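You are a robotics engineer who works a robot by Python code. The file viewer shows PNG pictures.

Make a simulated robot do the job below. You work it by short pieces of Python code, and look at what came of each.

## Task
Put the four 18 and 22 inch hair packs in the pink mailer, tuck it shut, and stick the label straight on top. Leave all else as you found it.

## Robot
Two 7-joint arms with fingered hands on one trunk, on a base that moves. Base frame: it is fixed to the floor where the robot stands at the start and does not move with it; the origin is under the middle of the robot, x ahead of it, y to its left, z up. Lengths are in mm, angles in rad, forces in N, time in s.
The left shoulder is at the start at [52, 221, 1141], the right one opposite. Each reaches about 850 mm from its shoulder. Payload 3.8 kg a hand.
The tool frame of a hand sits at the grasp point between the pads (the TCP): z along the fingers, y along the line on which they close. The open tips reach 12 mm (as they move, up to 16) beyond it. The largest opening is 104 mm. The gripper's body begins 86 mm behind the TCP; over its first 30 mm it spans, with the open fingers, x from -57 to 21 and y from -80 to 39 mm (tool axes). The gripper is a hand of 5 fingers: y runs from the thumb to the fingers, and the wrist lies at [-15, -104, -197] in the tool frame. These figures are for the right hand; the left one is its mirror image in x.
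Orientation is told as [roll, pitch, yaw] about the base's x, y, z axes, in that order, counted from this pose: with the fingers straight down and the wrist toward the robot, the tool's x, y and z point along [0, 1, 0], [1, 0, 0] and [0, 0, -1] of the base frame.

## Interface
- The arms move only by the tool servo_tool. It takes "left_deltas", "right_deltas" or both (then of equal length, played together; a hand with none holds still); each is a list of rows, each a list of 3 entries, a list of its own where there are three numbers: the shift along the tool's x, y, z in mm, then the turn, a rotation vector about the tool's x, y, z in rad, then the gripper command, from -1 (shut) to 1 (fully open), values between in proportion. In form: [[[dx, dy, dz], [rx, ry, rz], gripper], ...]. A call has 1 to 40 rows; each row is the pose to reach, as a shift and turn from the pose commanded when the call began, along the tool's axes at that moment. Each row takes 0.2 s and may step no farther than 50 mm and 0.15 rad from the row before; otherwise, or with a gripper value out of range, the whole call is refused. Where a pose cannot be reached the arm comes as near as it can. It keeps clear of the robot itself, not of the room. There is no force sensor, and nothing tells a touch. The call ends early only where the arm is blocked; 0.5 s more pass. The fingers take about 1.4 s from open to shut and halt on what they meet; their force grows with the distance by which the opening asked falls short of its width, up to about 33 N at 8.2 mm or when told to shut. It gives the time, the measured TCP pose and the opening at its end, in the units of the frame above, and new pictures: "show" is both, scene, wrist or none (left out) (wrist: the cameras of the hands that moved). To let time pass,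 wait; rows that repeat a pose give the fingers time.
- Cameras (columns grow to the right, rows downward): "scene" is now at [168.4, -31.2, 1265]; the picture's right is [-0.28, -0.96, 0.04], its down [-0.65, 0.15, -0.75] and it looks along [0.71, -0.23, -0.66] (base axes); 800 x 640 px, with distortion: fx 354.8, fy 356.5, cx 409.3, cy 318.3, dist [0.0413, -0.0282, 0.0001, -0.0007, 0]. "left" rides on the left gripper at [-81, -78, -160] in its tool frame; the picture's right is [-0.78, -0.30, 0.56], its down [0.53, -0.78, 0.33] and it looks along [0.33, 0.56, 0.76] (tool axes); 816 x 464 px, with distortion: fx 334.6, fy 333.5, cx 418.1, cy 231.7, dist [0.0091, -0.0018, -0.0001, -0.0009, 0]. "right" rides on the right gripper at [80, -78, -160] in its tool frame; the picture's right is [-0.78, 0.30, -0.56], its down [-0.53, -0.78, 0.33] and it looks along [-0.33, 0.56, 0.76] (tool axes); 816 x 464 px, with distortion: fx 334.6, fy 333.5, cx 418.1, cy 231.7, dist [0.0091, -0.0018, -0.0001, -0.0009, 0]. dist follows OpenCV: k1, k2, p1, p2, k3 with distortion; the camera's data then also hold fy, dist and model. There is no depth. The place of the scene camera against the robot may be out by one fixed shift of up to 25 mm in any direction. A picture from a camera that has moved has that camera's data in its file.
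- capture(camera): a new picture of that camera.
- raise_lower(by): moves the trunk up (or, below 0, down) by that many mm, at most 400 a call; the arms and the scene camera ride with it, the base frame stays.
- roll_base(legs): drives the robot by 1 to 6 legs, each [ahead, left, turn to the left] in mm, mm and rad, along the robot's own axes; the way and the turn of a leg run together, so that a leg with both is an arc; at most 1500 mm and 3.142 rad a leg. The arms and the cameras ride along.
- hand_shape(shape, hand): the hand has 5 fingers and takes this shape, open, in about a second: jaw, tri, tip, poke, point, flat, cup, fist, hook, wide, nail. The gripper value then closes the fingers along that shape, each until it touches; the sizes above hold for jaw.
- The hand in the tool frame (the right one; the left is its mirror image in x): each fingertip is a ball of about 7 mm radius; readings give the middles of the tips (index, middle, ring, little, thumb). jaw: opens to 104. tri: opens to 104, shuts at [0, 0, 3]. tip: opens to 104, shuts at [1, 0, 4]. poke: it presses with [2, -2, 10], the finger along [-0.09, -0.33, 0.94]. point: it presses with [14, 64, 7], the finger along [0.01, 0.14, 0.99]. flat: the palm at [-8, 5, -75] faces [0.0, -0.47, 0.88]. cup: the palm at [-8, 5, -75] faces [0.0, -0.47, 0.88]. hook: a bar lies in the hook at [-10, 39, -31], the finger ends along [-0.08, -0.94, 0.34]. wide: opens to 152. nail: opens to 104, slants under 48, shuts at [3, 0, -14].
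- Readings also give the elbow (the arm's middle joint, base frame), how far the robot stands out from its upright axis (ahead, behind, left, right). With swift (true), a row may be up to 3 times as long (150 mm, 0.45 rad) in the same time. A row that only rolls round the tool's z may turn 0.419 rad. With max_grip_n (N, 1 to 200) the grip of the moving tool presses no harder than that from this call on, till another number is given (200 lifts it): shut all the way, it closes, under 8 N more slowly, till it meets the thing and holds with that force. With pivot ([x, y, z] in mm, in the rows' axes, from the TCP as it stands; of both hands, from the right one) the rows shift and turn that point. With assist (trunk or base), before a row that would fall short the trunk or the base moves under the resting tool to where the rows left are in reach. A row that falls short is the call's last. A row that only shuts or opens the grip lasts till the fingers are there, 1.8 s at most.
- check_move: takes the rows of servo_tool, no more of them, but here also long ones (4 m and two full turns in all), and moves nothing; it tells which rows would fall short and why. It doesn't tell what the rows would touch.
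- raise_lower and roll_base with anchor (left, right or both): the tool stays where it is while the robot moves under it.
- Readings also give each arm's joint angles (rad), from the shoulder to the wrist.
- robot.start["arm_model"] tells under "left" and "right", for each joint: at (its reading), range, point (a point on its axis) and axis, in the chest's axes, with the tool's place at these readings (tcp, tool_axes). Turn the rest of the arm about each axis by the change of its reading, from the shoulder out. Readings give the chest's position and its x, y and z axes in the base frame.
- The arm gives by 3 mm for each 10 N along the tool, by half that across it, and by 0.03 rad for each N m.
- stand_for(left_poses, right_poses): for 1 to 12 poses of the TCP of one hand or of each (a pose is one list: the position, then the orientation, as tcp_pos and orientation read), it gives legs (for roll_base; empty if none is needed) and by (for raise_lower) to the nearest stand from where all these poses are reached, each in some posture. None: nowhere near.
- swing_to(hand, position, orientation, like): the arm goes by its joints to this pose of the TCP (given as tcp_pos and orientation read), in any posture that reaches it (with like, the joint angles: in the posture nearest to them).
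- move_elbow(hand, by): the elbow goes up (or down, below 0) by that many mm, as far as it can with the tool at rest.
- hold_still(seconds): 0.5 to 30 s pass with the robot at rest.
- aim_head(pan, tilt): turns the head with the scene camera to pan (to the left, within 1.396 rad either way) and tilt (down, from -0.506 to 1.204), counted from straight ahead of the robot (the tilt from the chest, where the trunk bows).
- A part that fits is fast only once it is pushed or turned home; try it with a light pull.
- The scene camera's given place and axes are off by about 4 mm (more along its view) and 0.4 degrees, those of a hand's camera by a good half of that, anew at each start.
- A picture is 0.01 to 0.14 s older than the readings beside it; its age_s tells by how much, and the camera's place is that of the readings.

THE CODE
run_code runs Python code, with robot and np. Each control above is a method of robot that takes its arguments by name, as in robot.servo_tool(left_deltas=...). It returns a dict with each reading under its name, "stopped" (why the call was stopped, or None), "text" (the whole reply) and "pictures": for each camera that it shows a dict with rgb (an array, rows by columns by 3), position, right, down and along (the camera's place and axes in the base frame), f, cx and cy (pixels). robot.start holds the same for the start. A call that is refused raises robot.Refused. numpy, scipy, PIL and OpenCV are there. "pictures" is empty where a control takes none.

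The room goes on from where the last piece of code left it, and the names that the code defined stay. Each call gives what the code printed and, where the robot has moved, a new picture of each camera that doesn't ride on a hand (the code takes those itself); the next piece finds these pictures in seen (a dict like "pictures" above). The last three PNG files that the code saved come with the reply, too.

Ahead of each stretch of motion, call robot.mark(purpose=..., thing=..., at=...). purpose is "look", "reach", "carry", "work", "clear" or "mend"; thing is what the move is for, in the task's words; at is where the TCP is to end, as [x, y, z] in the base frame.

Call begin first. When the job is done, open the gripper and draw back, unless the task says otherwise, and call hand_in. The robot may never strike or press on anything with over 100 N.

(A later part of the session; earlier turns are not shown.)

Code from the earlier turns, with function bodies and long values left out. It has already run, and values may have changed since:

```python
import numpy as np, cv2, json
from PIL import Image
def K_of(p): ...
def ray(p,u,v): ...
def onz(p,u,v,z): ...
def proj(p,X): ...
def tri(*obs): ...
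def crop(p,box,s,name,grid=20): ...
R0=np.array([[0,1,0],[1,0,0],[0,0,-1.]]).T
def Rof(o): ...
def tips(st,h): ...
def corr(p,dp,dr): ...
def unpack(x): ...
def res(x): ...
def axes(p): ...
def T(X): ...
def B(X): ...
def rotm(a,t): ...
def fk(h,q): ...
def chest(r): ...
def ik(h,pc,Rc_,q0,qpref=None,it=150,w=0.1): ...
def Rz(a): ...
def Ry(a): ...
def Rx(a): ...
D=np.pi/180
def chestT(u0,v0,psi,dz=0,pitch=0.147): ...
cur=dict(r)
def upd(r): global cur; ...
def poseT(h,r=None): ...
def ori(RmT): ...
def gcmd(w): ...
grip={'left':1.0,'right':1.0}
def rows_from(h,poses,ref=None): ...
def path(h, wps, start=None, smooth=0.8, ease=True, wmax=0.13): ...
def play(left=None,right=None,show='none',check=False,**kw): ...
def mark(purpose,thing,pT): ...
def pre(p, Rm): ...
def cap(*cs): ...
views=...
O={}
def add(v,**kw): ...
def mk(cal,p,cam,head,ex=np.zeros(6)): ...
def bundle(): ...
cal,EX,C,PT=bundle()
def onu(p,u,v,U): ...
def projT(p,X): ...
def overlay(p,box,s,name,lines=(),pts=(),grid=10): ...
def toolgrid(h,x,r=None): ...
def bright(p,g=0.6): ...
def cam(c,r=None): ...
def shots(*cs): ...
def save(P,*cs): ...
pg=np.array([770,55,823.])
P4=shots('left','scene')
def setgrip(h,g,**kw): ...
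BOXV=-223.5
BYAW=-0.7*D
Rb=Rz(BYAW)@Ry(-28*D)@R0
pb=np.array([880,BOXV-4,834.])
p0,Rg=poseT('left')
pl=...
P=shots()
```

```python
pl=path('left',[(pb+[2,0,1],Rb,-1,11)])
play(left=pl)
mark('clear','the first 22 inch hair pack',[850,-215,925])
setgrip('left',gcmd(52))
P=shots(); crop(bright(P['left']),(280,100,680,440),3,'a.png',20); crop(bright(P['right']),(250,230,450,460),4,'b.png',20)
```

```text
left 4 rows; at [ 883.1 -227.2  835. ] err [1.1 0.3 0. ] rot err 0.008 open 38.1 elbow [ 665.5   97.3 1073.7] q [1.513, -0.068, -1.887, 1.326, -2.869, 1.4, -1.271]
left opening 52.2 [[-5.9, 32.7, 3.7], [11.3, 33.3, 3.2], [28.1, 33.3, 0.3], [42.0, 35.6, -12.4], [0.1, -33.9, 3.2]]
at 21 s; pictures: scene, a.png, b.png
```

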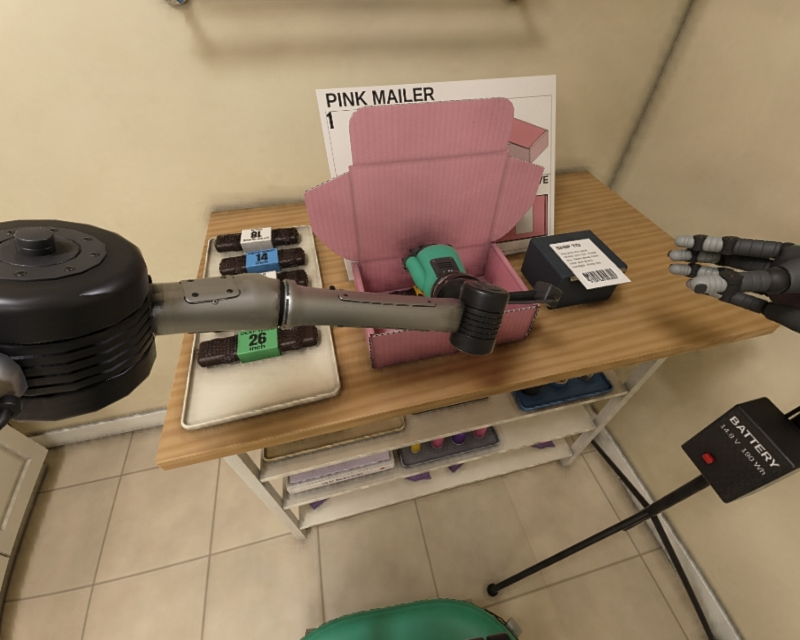

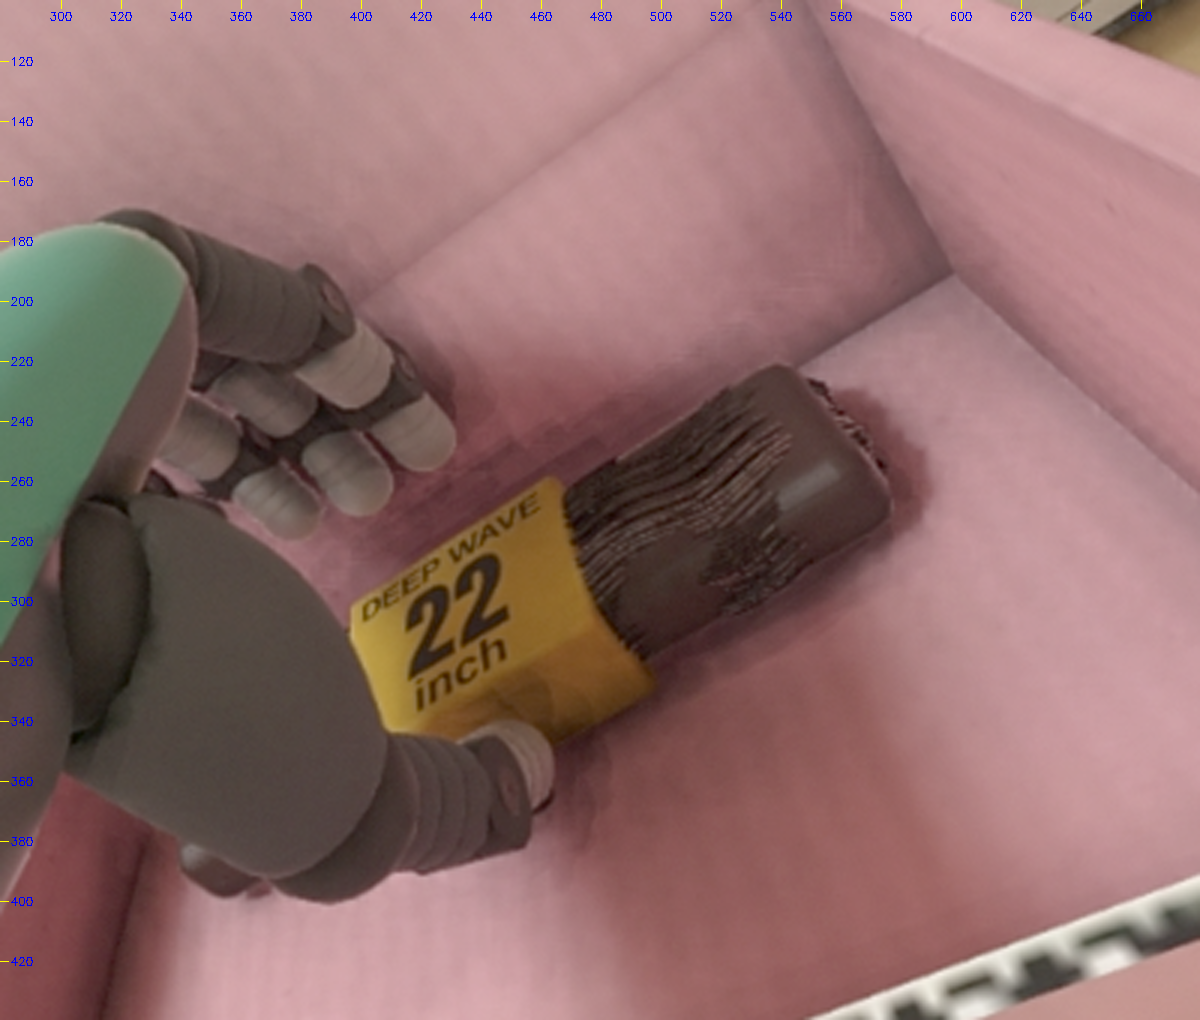

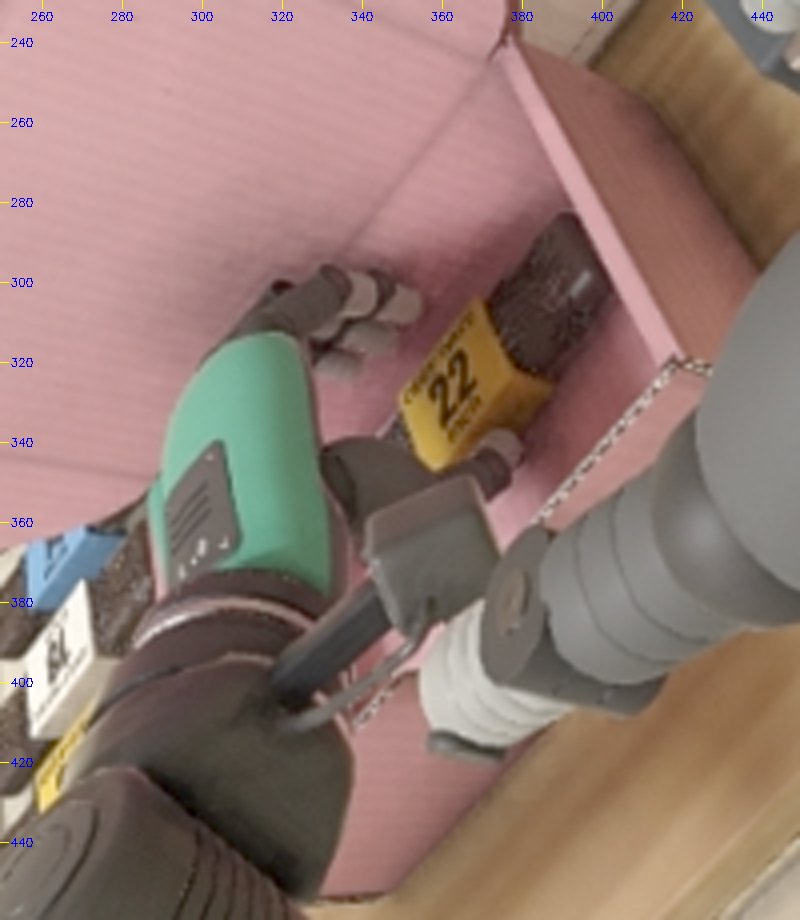

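```python
print([T(onz(P['left'],u,v,826.5)) for u,v in [(396,301),(465,258.5),(476,305)]],T(onz(P['left'],598,191,803.5)))
p0,Rm=poseT('left')
Rg=Rz(2.2*D)@Ry(-5*D)@R0
pg=np.array([915,48.6,821.])
mark('reach','the second 22 inch hair pack',pg)
g=gcmd(49)
pl=path('left',[(p0+[-8,0,35],Rm,None,18),([848,-215,918],Ry(-22*D)@R0,None,35),([845,-60,915],Ry(-12*D)@R0,g,42),([880,30,895],Rg,g,40),(pg+[-2,0,42],Rg,g,30)])
print(play(left=pl,check=True))
play(left=pl)
P=shots()
def band(c,yaw,z=825.5,L=55,W=43):
    return [np.array([c[0],c[1],z])+Rz(yaw*D)@[a*W/2,b*L/2,0] for a,b in [(1,1),(1,-1),(-1,-1),(-1,1),(1,1)]]
bands=[band((848,59),.7),band((915.5,52.6),2.2),band((979,59.5),2),band((1047.5,57),1.5),band((1121,69),0)]
overlay(bright(P['left']),(280,20,640,440),3,'a.png',bands,grid=20)
```

```text
[array([ 904. , -196.7,  826.5]), array([ 903.7, -251.9,  826.5]), array([ 863.6, -252.2,  826.5])] [ 923.8 -336.8  803.5]
every row is in reach
left fingertips at the last pose, as now bent (base frame): [[910.0, -262.0, 863.0], [915.0, -246.0, 863.0], [919.0, -229.0, 867.0], [924.0, -216.0, 879.0], [847.0, -237.0, 858.0]]
left 14 rows; at [913.9  48.1 863.1] err [ 0.9 -0.5  0.1] rot err 0.008 open 48.8 elbow [ 634.1  337.2 1132.5] q [1.717, 0.785, -1.822, 1.827, -2.395, 1.147, -1.681]
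at 25 s; pictures: scene, a.png
```

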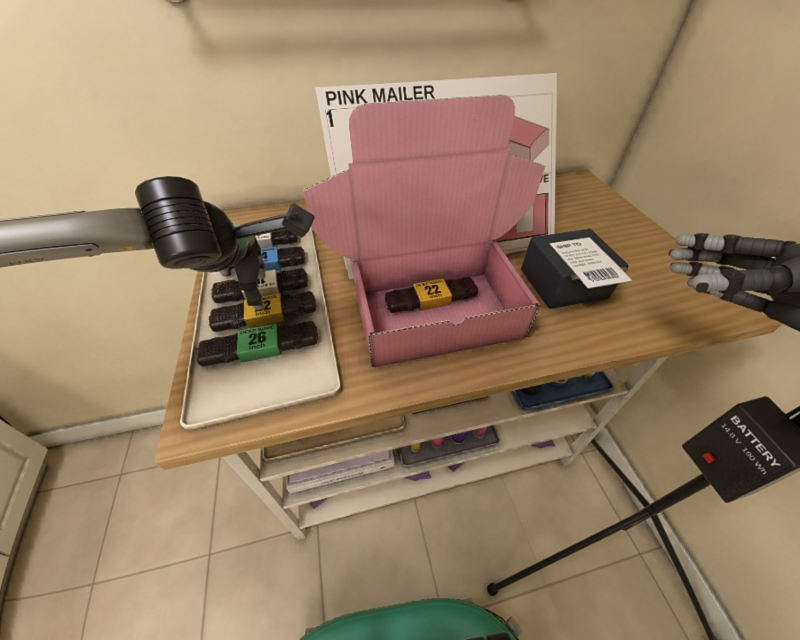

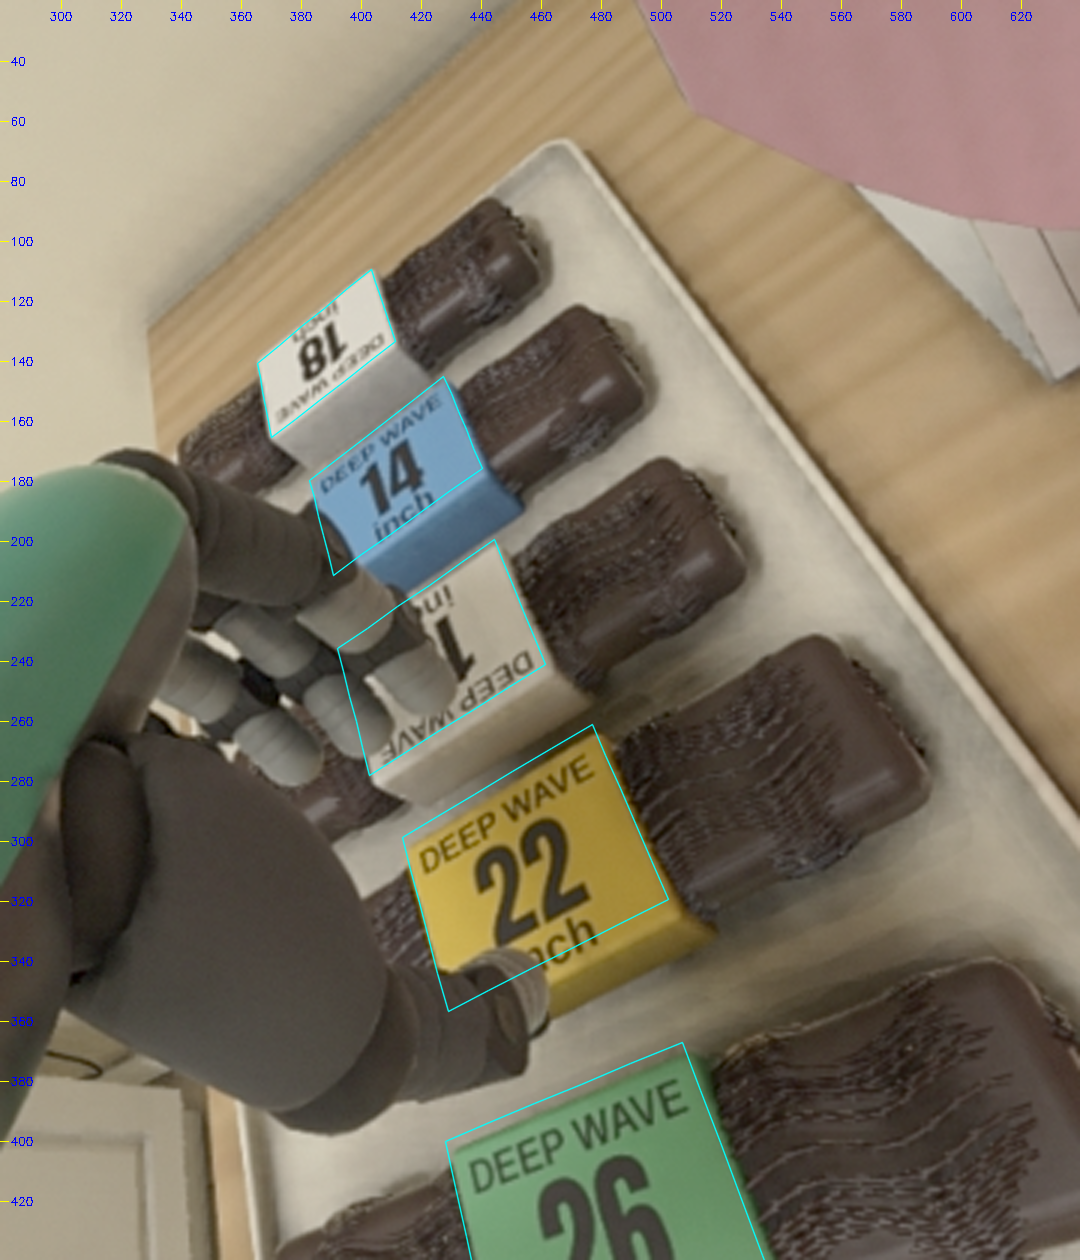

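```python
raw=robot.capture(camera='left')['pictures']['left']
views['L5']=(raw,'left',0)
add('L5',p3BR=(478,263.5),p3FR=(506,324),p3BL=(414.5,300.5),p3FRb=(519,330),p4BR=(445,200.5),p4FR=(462,245),p4FL=(403,281),p6BR=(404,109.5),p6FR=(411,134),p6FL=(369.5,165.5),p6BL=(365.5,140.5),p2BR=(511,371),p2BL=(430,403),p5BR=(428,145.5),p5FR=(441.5,177),p5BL=(383,180.5))
cal,EX,C,PT=bundle()
for k,v in cal.items(): print(k,np.round(v,4).tolist())
print(np.round(EX['L5'],4).tolist())
for n in sorted(PT):
    if n[0]!='p' or n[1] in '3456': print(n,T(PT[n]),[round(float(np.linalg.norm(proj(C[v],PT[n])[0]-[u,w])),1) for v,u,w in O[n]])
print(cur['chest position'],cur['robot x, y, heading'])
```

```text
cost 60.18415638656484 411
shift [-9.5082, 4.286, -17.089]
scene [-0.157, 0.3307, 0.6279, 0.0034, -0.0063, -0.0006]
left [-1.2201, -0.0383, 3.0436, 0.0003, 0.0013, -0.0003]
right [1.3631, -0.2709, -3.2064, 0.0007, -0.0001, 0.001]
[1.2735, -0.1006, -0.1086, 0.0005, 0.0003, -0.0014]
FLb [771.4 -99.1 801.5] [1.0, 1.0, 0.4, 0.3, 0.2, 0.3, 0.1]
FLt [ 772.4 -100.4  874.5] [0.1, 0.7, 0.5, 0.1]
FRb [ 769.2 -346.1  802.8] [0.2, 0.7, 1.0, 0.8]
FRt [ 770.1 -345.   875.3] [0.4, 1.0, 0.4, 0.5, 0.2]
card [1126.2 -508.2 1065. ] [0.0, 0.1, 0.3, 0.4]
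foot [ 527.6 -343.3    7.3] [0.4, 0.4, 0.2, 0.3]
hL [ 929.6 -109.7  875. ] [0.3, 1.3, 0.9]
hR [ 924.9 -336.8  878.8] [0.0, 0.0]
lBL [ 786.3 -434.7  874.1] [0.7, 0.3, 0.3, 0.2]
lBR [ 783.7 -507.6  877.6] [0.4, 0.5, 0.2, 0.4]
lTL [ 900.3 -434.1  876. ] [0.3, 0.2, 0.4, 0.5, 0.6]
lTR [ 901.3 -510.4  876.1] [0.8, 0.2, 0.2, 0.5]
lidL [ 929.  -109.5 1029.3] [0.2, 0.3, 0.5]
lidR [ 932.2 -334.7 1029.1] [0.1, 0.0, 0.1]
p3BL [935.6  80.  826.2] [0.5, 0.6, 0.1]
p3BR [937.2  26.  825.3] [0.6, 0.3, 0.4, 0.4]
p3FL [891.   78.2 826.9] [0.4, 0.4, 0.1]
p3FLb [890.7  78.1 806.1] [0.3, 0.4]
p3FR [893.4  23.4 825.9] [2.6, 0.4, 0.9, 0.6]
p3FRb [893.6  23.6 805.1] [0.4, 0.5, 0.4]
p4BL [1000.    87.7  824.6] [0.2, 0.2]
p4BR [1000.    31.9  826.4] [0.8, 0.1, 0.1, 0.4]
p4FL [954.9  85.7 826.6] [0.8, 0.6, 0.1, 0.2]
p4FR [955.1  31.  827.8] [1.1, 1.2, 1.5, 0.3]
p5BL [1068.3   84.7  824.8] [0.4, 0.5, 0.1]
p5BR [1071.8   30.   823.2] [0.6, 0.3, 0.3]
p5FL [1069.7   95.4  790.9] [0.1, 0.1]
p5FR [1021.6   26.9  829.3] [1.4, 1.4, 0.2]
p6BL [1144.6   96.1  823.9] [0.3, 0.2]
p6BR [1147.3   41.4  821.9] [0.2, 0.4, 0.0]
p6FL [1096.1   94.2  828.6] [0.0, 0.0]
p6FR [1092.1   39.3  830.4] [0.5, 1.0, 0.1]
red [ 567.5 -607.5  661.4] [0.1, 0.1, 0.2, 0.3]
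tabBR [1249.7 -768.1  806.2] [0.1, 0.1]
tabFL [702.6 176.4 796.7] [0.2, 0.2]
wL [ 928.8  -46.7 1000.3] [0.2, 0.1, 0.3]
wLr [ 928.5 -109.1 1022.6] [0.5, 0.4]
wR [ 931.2 -399.1  999.2] [0.7, 0.3, 0.4, 0.4, 1.0]
wRr [ 928.8 -336.4 1022.5] [0.3, 0.2]
[298.4, -141.5, 1145.4] [286.9, -138.9, -0.432]
at 25 s; pictures: none, as the robot has not moved
```

```python
pg=np.array([913.5,48,822.])
play(left=path('left',[(pg,Rg,gcmd(49),12)]))
setgrip('left',-1,max_grip_n=10)
P=shots(); crop(bright(P['left']),(280,100,680,440),3,'a.png',20)
```

```text
left 6 rows; at [911.7  47.  824.6] err [-1.8 -1.   2.6] rot err 0.01 open 47.9 elbow [ 638.   333.  1116.1] q [1.646, 0.761, -1.85, 1.789, -2.487, 1.096, -1.628]
left opening 40.7 [[-5.7, 26.4, 4.4], [11.1, 27.4, 4.2], [28.2, 27.1, -0.2], [43.5, 24.6, -11.8], [-0.7, -28.8, 3.6]]
at 27 s; pictures: scene, a.png
```

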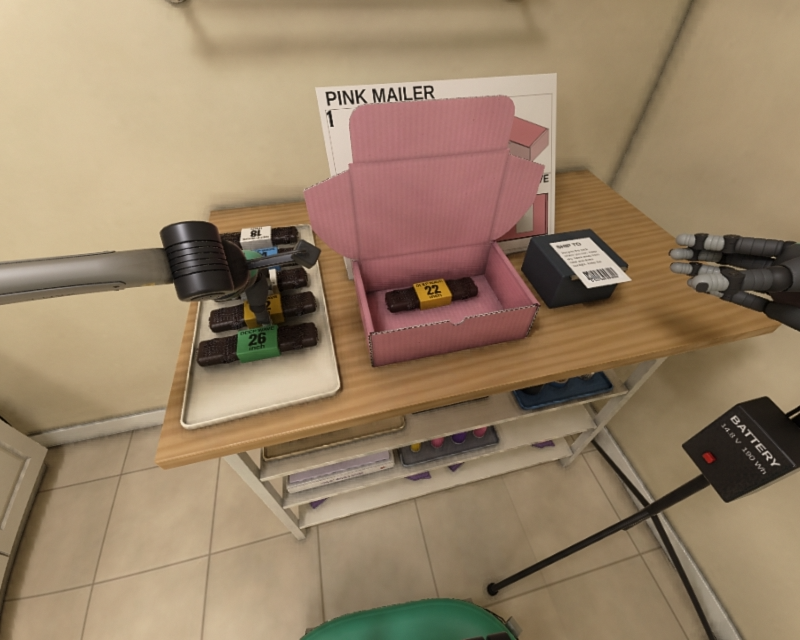

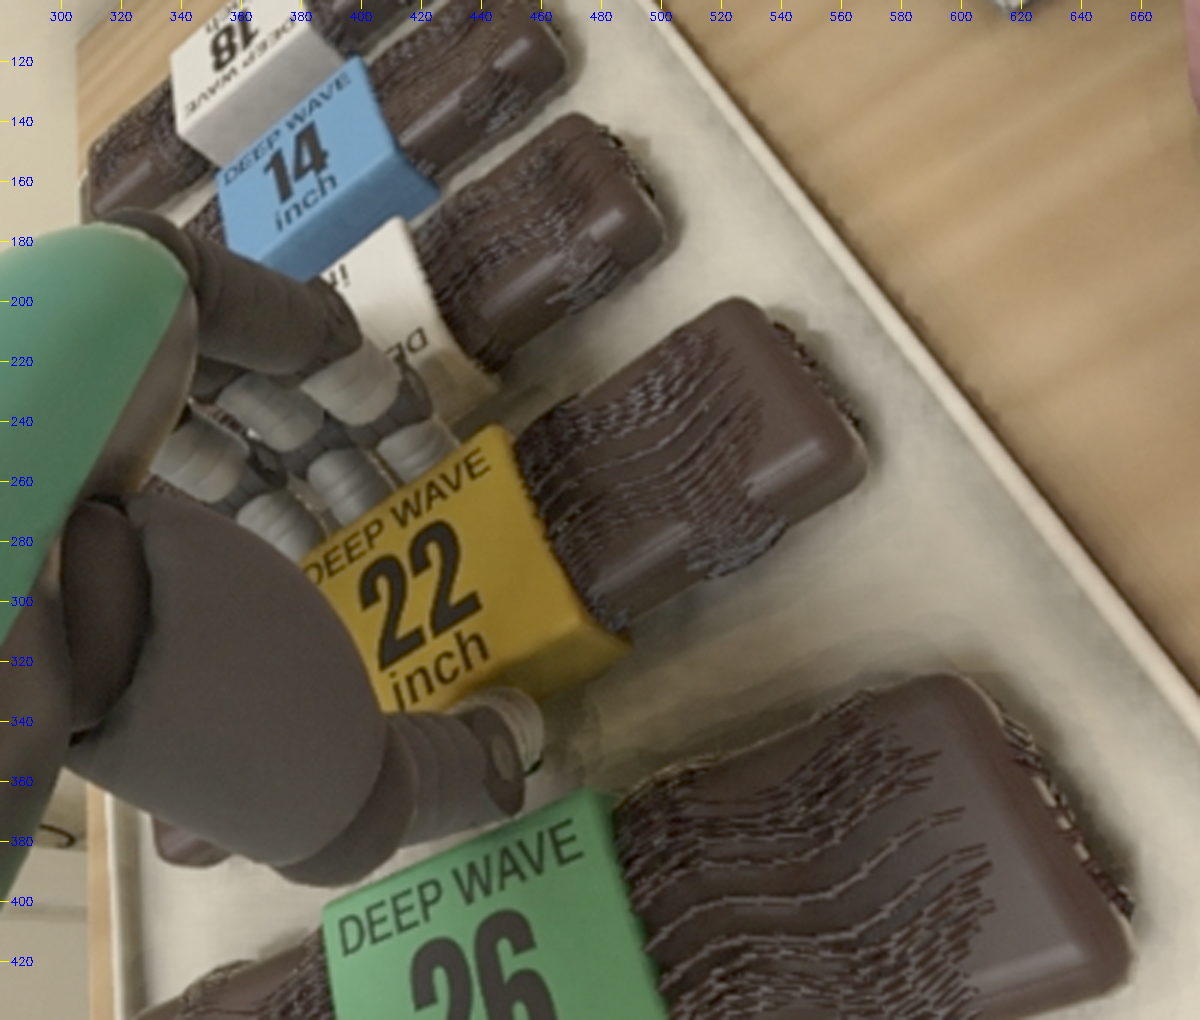

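```python
p0,Rg=poseT('left'); print(p0)
Rb=Rz(BYAW)@Ry(-8*D)@R0
pb=np.array([835,BOXV-4,835.])
mark('carry','the second 22 inch hair pack',pb)
pl=path('left',[(p0+[-2,0,36],Rg,-1,18),([865,15,915],Rb,-1,40),([838,-120,922],Rb,-1,42),([836,BOXV-4,910],Rb,-1,35),(pb+[0,0,25],Rb,-1,28),(pb,Rb,-1,12)])
print(play(left=pl,check=True))
play(left=pl)
P=shots(); crop(bright(P['left']),(280,60,816,464),2,'a.png',20); crop(bright(P['right']),(250,230,450,460),4,'b.png',20)
```

```text
[912.2  47.5 823.5]
every row is in reach
left fingertips at the last pose, as now bent (base frame): [[742.0, -498.0, 835.0], [748.0, -482.0, 835.0], [753.0, -465.0, 839.0], [754.0, -450.0, 850.0], [692.0, -475.0, 828.0]]
left 16 rows; at [ 834.6 -228.4  834.7] err [-0.4 -0.9 -0.3] rot err 0.003 open 40.1 elbow [ 670.9  109.2 1093.3] q [1.564, -0.028, -1.773, 1.393, -2.489, 1.396, -1.431]
at 31 s; pictures: scene, a.png, b.png
```

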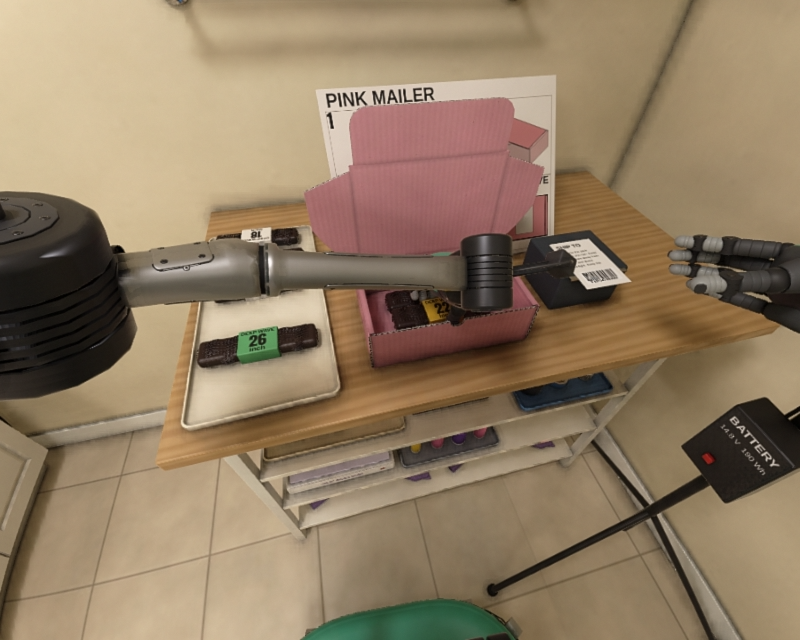

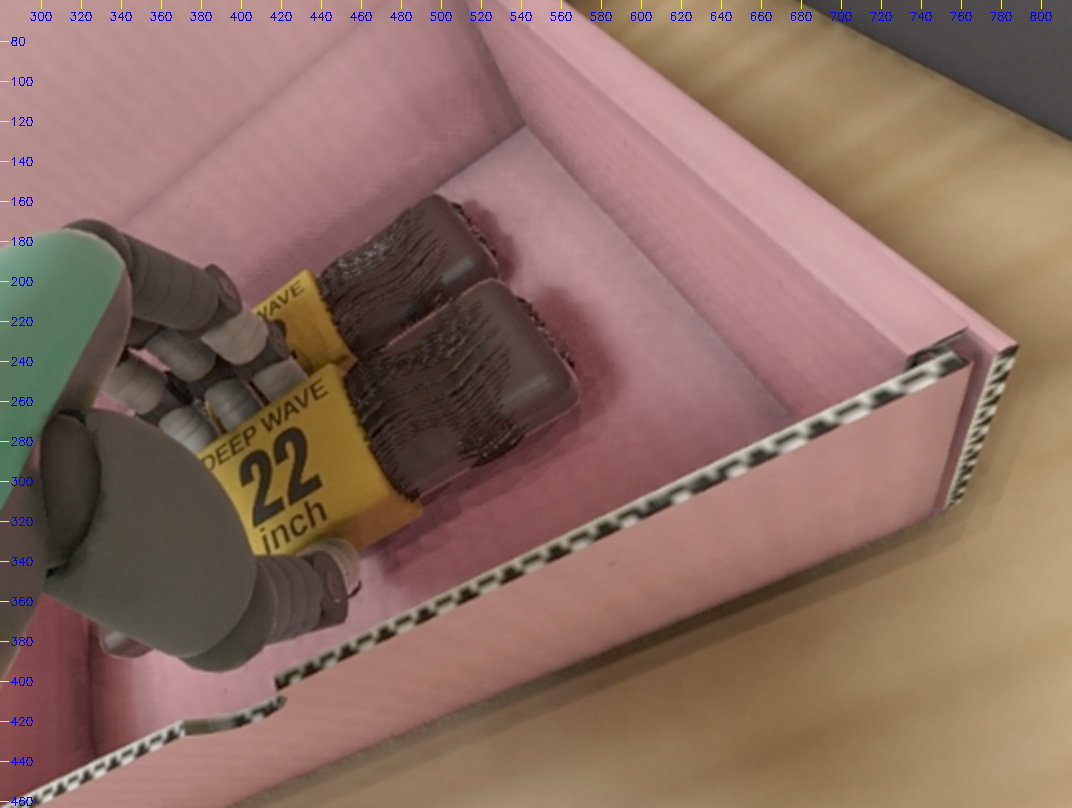

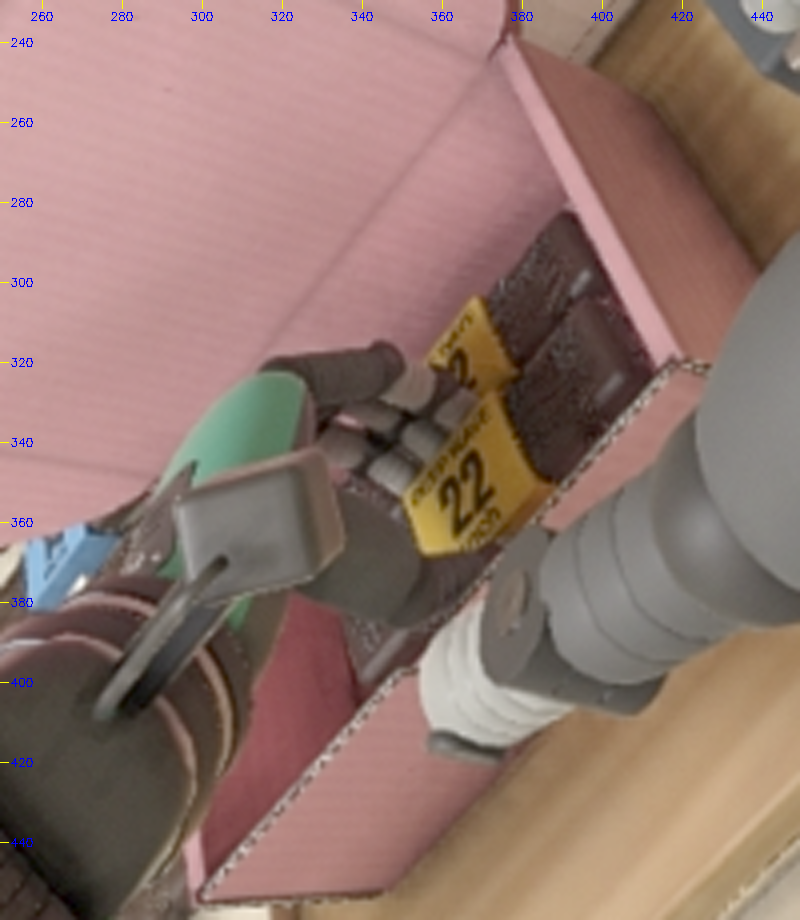

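```python
mark('clear','the second 22 inch hair pack',[838,-215,915])
setgrip('left',gcmd(50))
p0,Rm=poseT('left')
Rg=Rz(2*D)@Ry(-5*D)@R0
pg=np.array([975.5,56,823.])
mark('reach','the first 18 inch hair pack',pg)
g=gcmd(50)
pl=path('left',[(p0+[3,0,30],Rm,None,18),([840,-215,912],Rm,None,35),([842,-50,915],Rm,g,42),([900,50,900],Rg,g,40),(pg+[-3,0,42],Rg,g,32)])
print(play(left=pl,check=True))
play(left=pl)
P=shots()
bands=[band((848,59),.7,826,55,44.5),band((977.5,59),2,826,55,44.5),band((1046,57),1.5,826,55,44.5),band((1120,68),0,826,55,44.5)]
overlay(bright(P['left']),(280,20,640,440),3,'a.png',bands,grid=20)
crop(P['scene'],(180,130,560,380),3,'b.png',20); save(P,'right')
```

```text
left opening 48.8 [[-6.6, 32.1, 3.8], [11.3, 32.3, 4.1], [26.1, 32.4, 0.2], [43.1, 34.9, -12.5], [0.0, -33.5, 3.3]]
every row is in reach
left fingertips at the last pose, as now bent (base frame): [[969.0, -272.0, 863.0], [974.0, -256.0, 863.0], [978.0, -241.0, 867.0], [984.0, -226.0, 880.0], [909.0, -248.0, 859.0]]
left 15 rows; at [971.3  59.  864.6] err [-1.2  3.  -0.4] rot err 0.003 open 49.0 elbow [ 643.4  321.3 1115.5] q [1.639, 0.716, -1.717, 1.574, -2.342, 1.049, -1.868]
at 36 s; pictures: scene, a.png, b.png, right.png
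```

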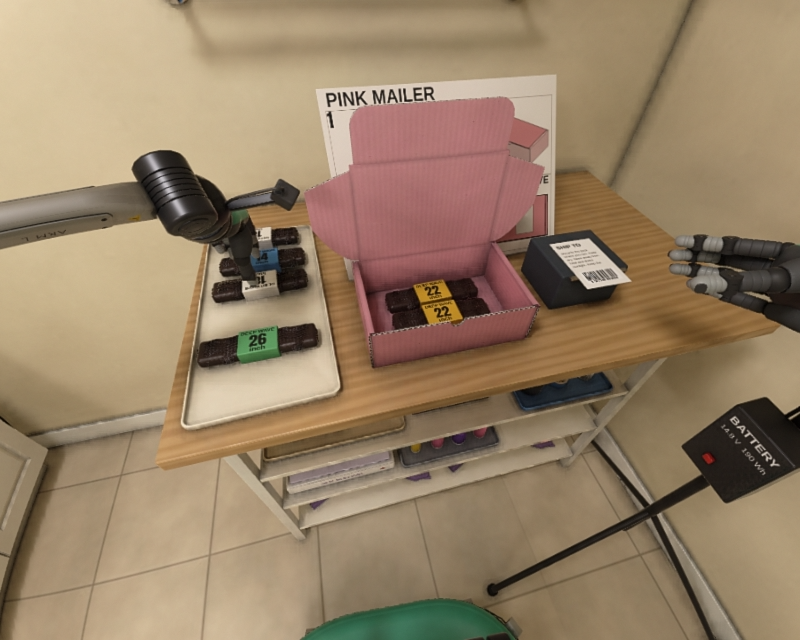

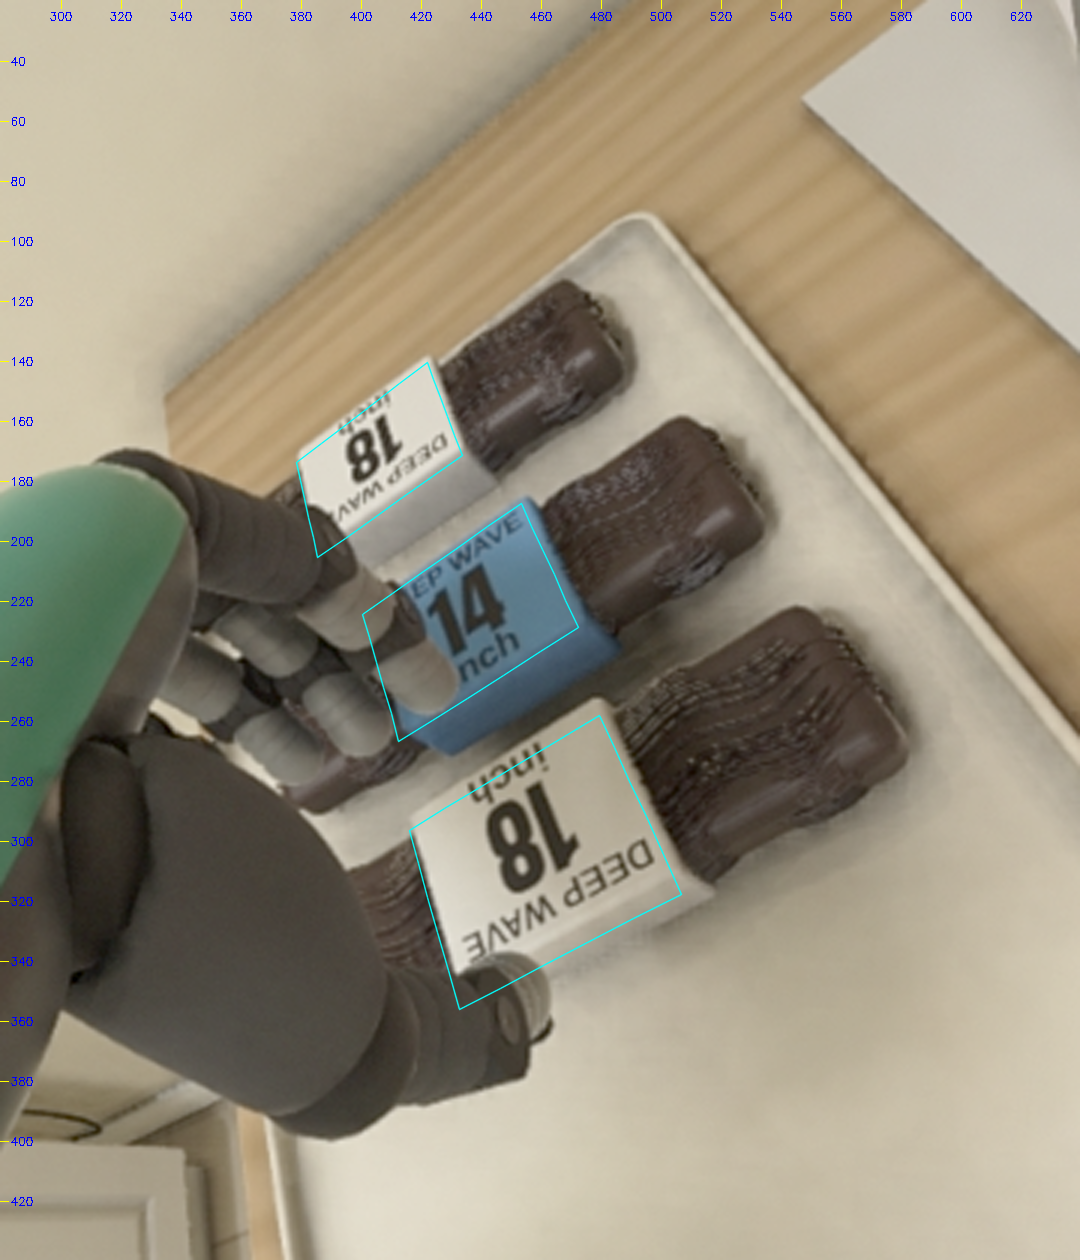

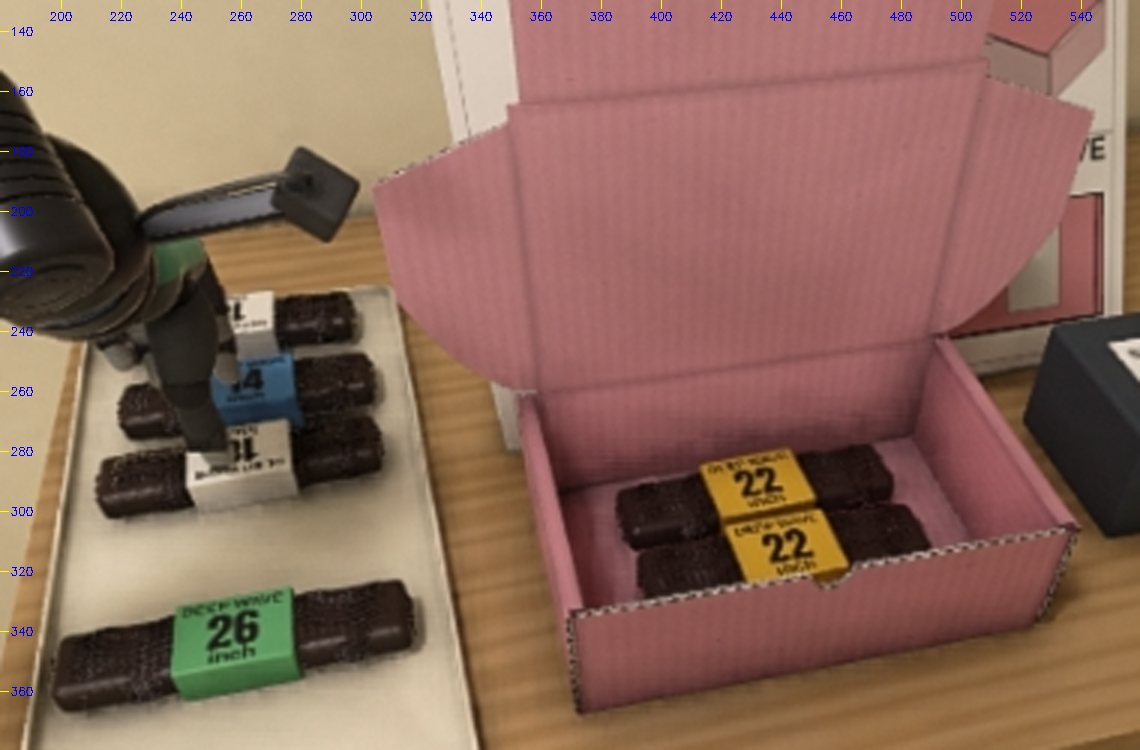

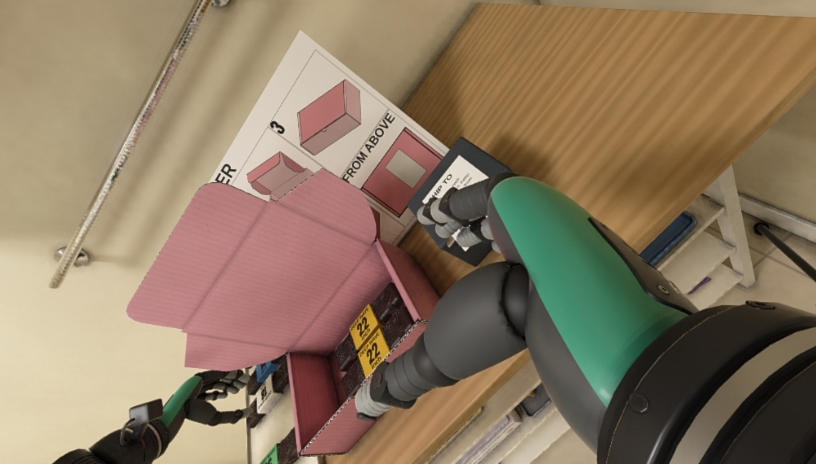

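```python
print('p4',np.mean([T(onz(P['left'],u,v,826)) for u,v in [(416.5,292),(480.5,252.5),(506.5,309),(432,347)]],0))
print('p6',[T(onz(P['left'],u,v,826)) for u,v in [(378.5,172),(423.5,138),(435,169)]], 'rim',[T(onz(P['left'],u,v,812)) for u,v in [(480,97),(450,121)]])
print('in box',[T(onz(P['scene'],u,v,826)) for u,v in [(412.5,284),(443.5,279.5),(452,298),(420,303),(420.5,304),(453.5,299.5),(463,321)]])
pg=np.array([979,55.5,822.5])
play(left=path('left',[(pg,Rg,gcmd(50),12)]))
setgrip('left',-1,max_grip_n=10)
P=shots('left'); crop(bright(P['left']),(280,100,680,440),3,'a.png',20)
```

```text
p4 [981.5  57.3 826. ]
p6 [array([1143.9,   94.7,  826. ]), array([1143.4,   38.1,  826. ]), array([1098.8,   38.7,  826. ])] rim [array([1159.6,  -23. ,  812. ]), array([1158.2,   11.5,  812. ])]
in box [array([ 910.3, -195.2,  826. ]), array([ 909.1, -251.2,  826. ]), array([ 861.6, -250.4,  826. ]), array([ 862.7, -195.3,  826. ]), array([ 860.3, -195.5,  826. ]), array([ 857.7, -251.7,  826. ]), array([ 808.6, -250.2,  826. ])]
left 6 rows; at [981.2  53.2 822.3] err [ 2.2 -2.3 -0.2] rot err 0.006 open 48.5 elbow [ 652.7  304.7 1097.7] q [1.569, 0.66, -1.74, 1.48, -2.409, 0.981, -1.833]
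left opening 40.9 [[-5.7, 27.5, 3.5], [11.5, 27.2, 4.3], [27.5, 26.6, 1.1], [42.8, 24.8, -11.8], [-0.1, -27.8, 2.9]]
at 38 s; pictures: scene, a.png
```

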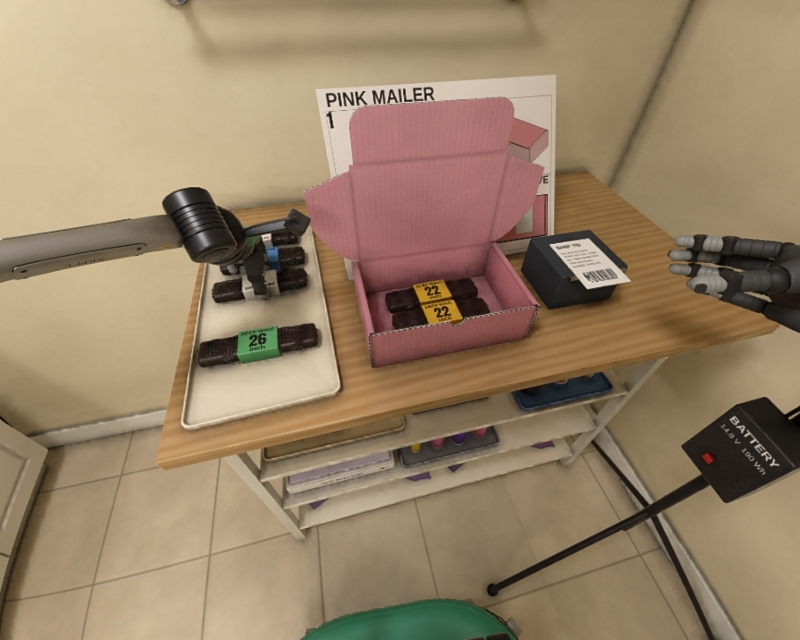

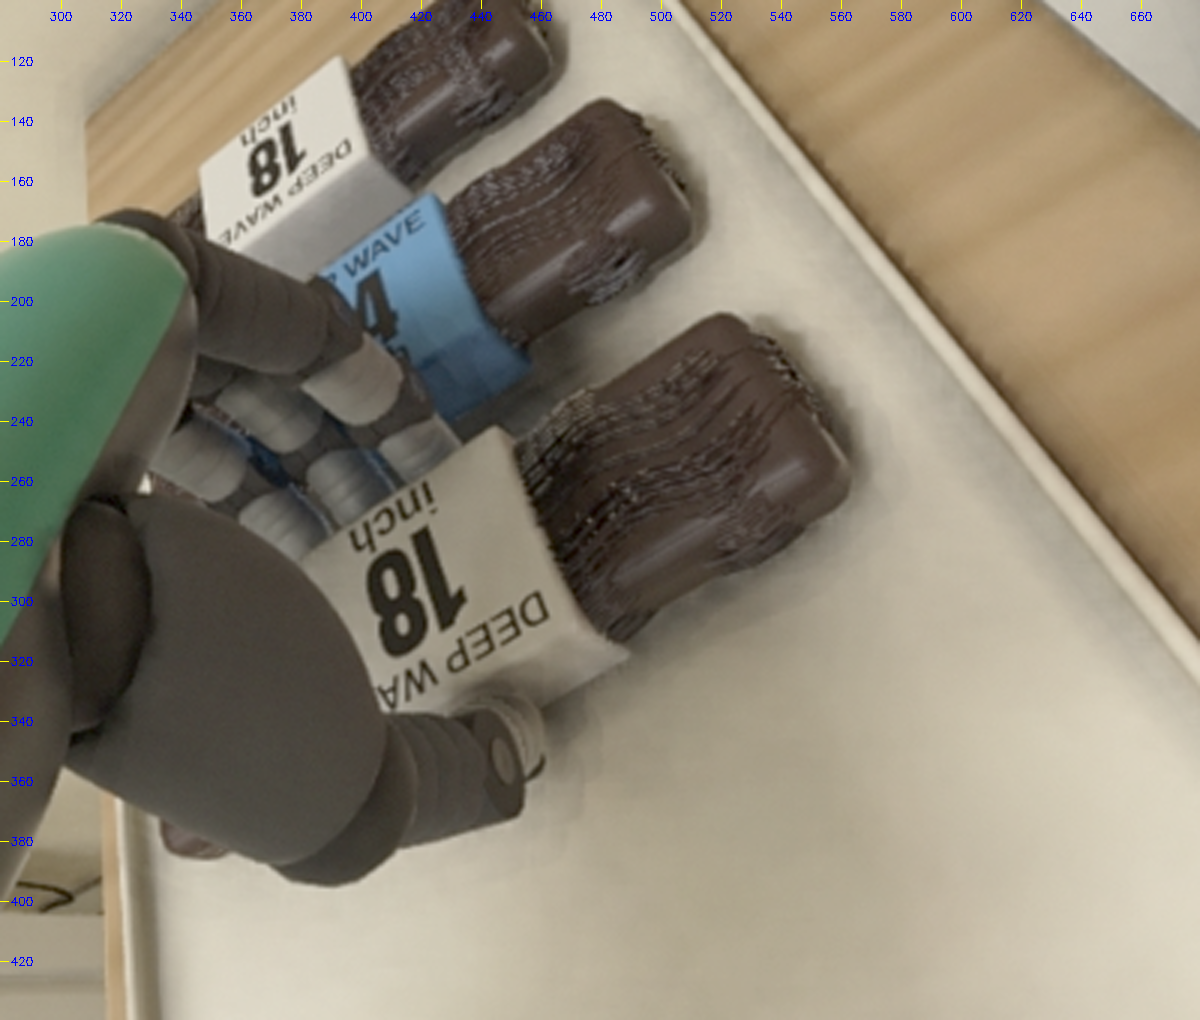

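```python
def cam(c):
    r=robot.capture(camera=c); p=r['pictures'][c]
    for k in r:
        if k not in('pictures','text','stopped'): cur[k]=r[k]
    return mk(cal,p,c,cur['robot x, y, heading'][2],EX['S3'] if c=='scene' else np.zeros(6))
cam('left')
p0,Rg=poseT('left'); print(p0)
Rb=Rz(BYAW)@Ry(-28*D)@R0
pb=np.array([881,BOXV-4,857.])
mark('carry','the first 18 inch hair pack',pb)
pl=path('left',[(p0+[-4,0,36],Rg,-1,18),([900,50,905],Ry(-10*D)@R0,-1,40),([850,-10,920],Ry(-15*D)@R0,-1,40),([848,-150,925],Rz(BYAW)@Ry(-25*D)@R0,-1,42),([866,BOXV-4,912],Rb,-1,35),(pb+[-2,0,22],Rb,-1,25),(pb,Rb,-1,11)])
print(play(left=pl,check=True))
r=play(left=pl)
if not r['stopped'] and 35<r['left_opening']<44:
    mark('clear','the first 18 inch hair pack',[850,-215,925])
    setgrip('left',gcmd(51))
P=shots(); crop(bright(P['left']),(280,100,680,440),3,'a.png',20); crop(bright(P['right']),(250,230,450,460),4,'b.png',20)
```

```text
[980.8  53.  821.8]
every row is in reach
left fingertips at the last pose, as now bent (base frame): [[784.0, -511.0, 866.0], [791.0, -495.0, 867.0], [794.0, -479.0, 869.0], [792.0, -462.0, 880.0], [740.0, -489.0, 841.0]]
left 17 rows; at [ 882.9 -227.3  856.7] err [ 1.9  0.2 -0.3] rot err 0.001 open 38.3 elbow [ 667.7  102.5 1076.5] q [1.527, -0.049, -1.836, 1.372, -2.866, 1.442, -1.316]
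left opening 50.2 [[-5.6, 33.0, 5.1], [11.2, 32.6, 3.9], [27.3, 32.0, -0.3], [41.8, 35.8, -11.8], [-0.6, -33.9, 3.4]]
at 43 s; pictures: scene, a.png, b.png
```

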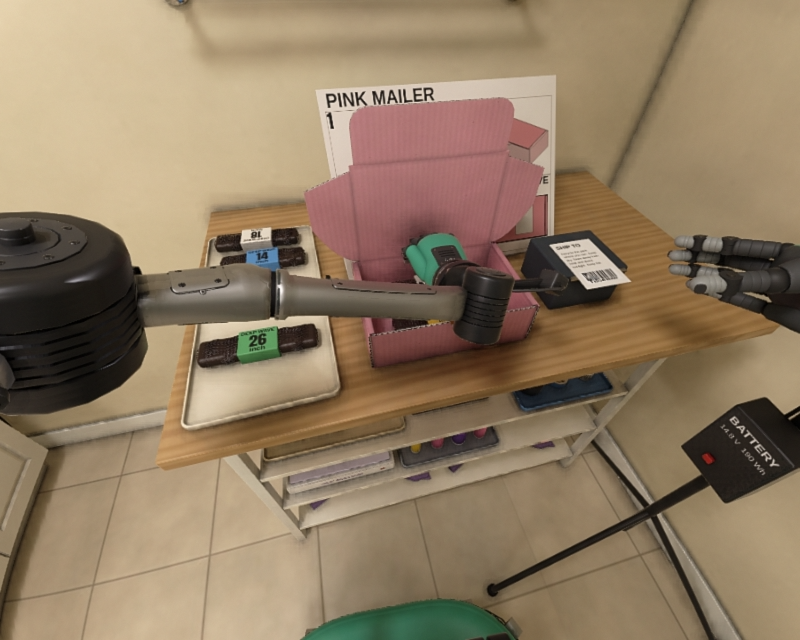

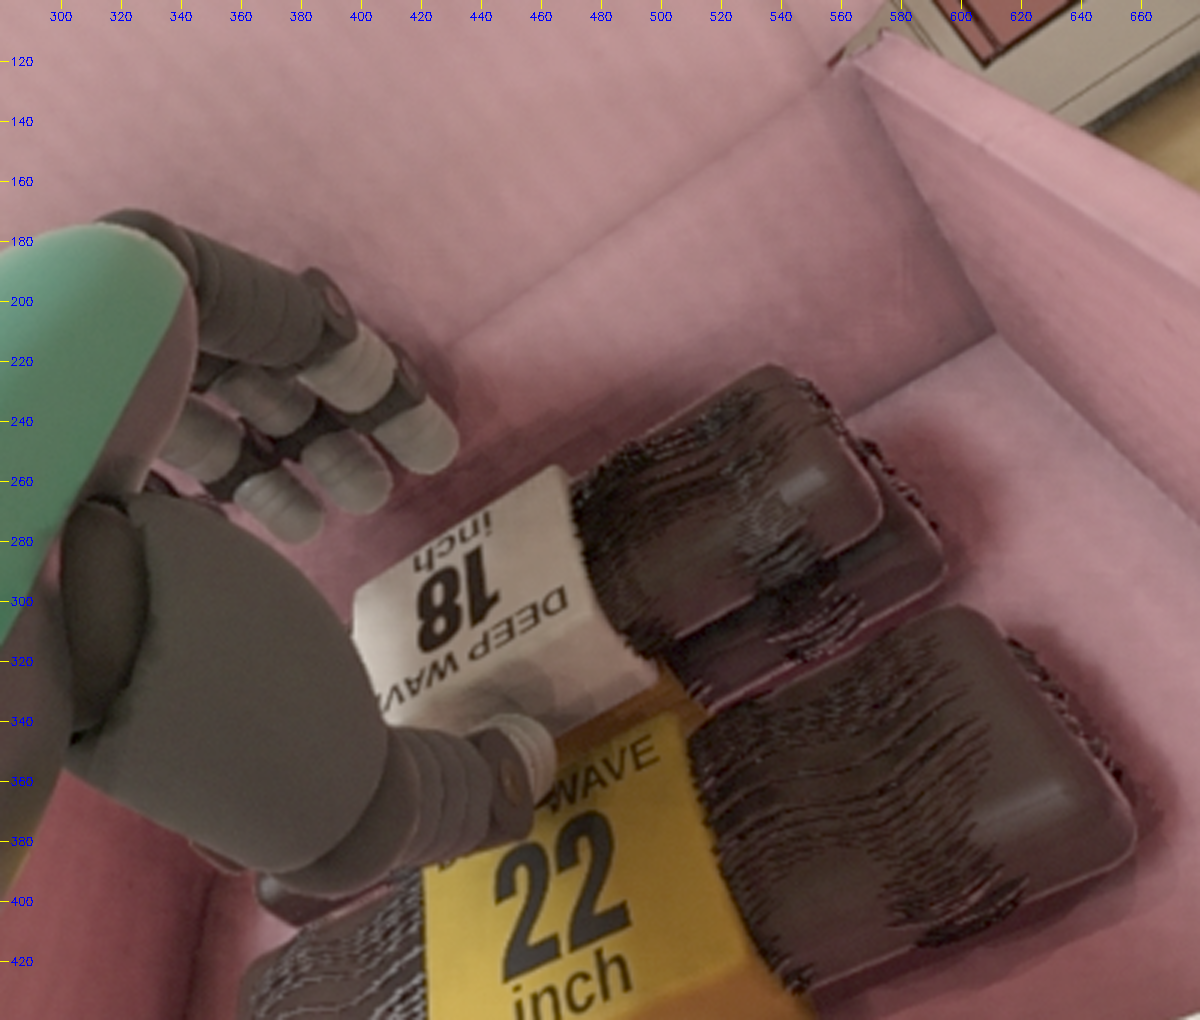

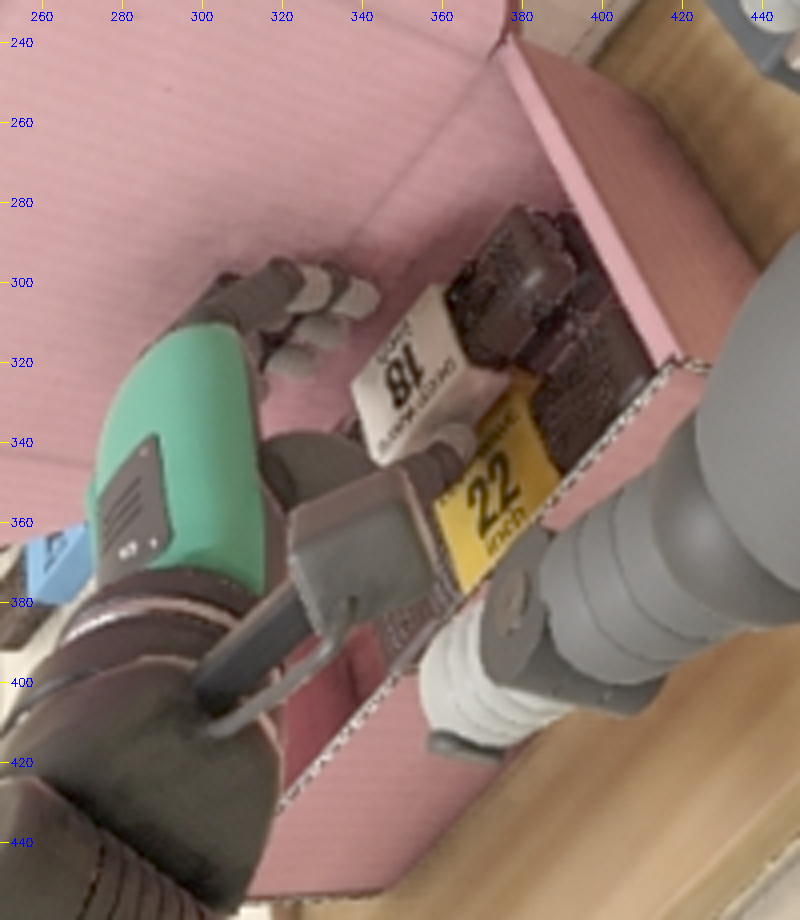

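```python
p0,Rm=poseT('left')
Rg=Rz(0*D)@Ry(-7*D)@R0
pg=np.array([1120,64,820.5])
g=gcmd(51)
pl=path('left',[(p0+[-8,0,32],Rm,None,18),([850,-215,918],Ry(-24*D)@R0,None,35),([848,-50,915],Ry(-15*D)@R0,g,42),([930,75,905],Rg,g,42),([1050,85,890],Rg,g,42),(pg+[-3,0,42],Rg,g,32)])
full=pl+path('left',[(pg,Rg,g,12)],start=pl[-1])
print(play(left=full,check=True))
```

```text
every row is in reach
left fingertips at the last pose, as now bent (base frame): [[1111.0, -315.0, 820.0], [1116.0, -299.0, 821.0], [1120.0, -283.0, 824.0], [1126.0, -269.0, 837.0], [1049.0, -289.0, 813.0]]
at 43 s; pictures: scene
```

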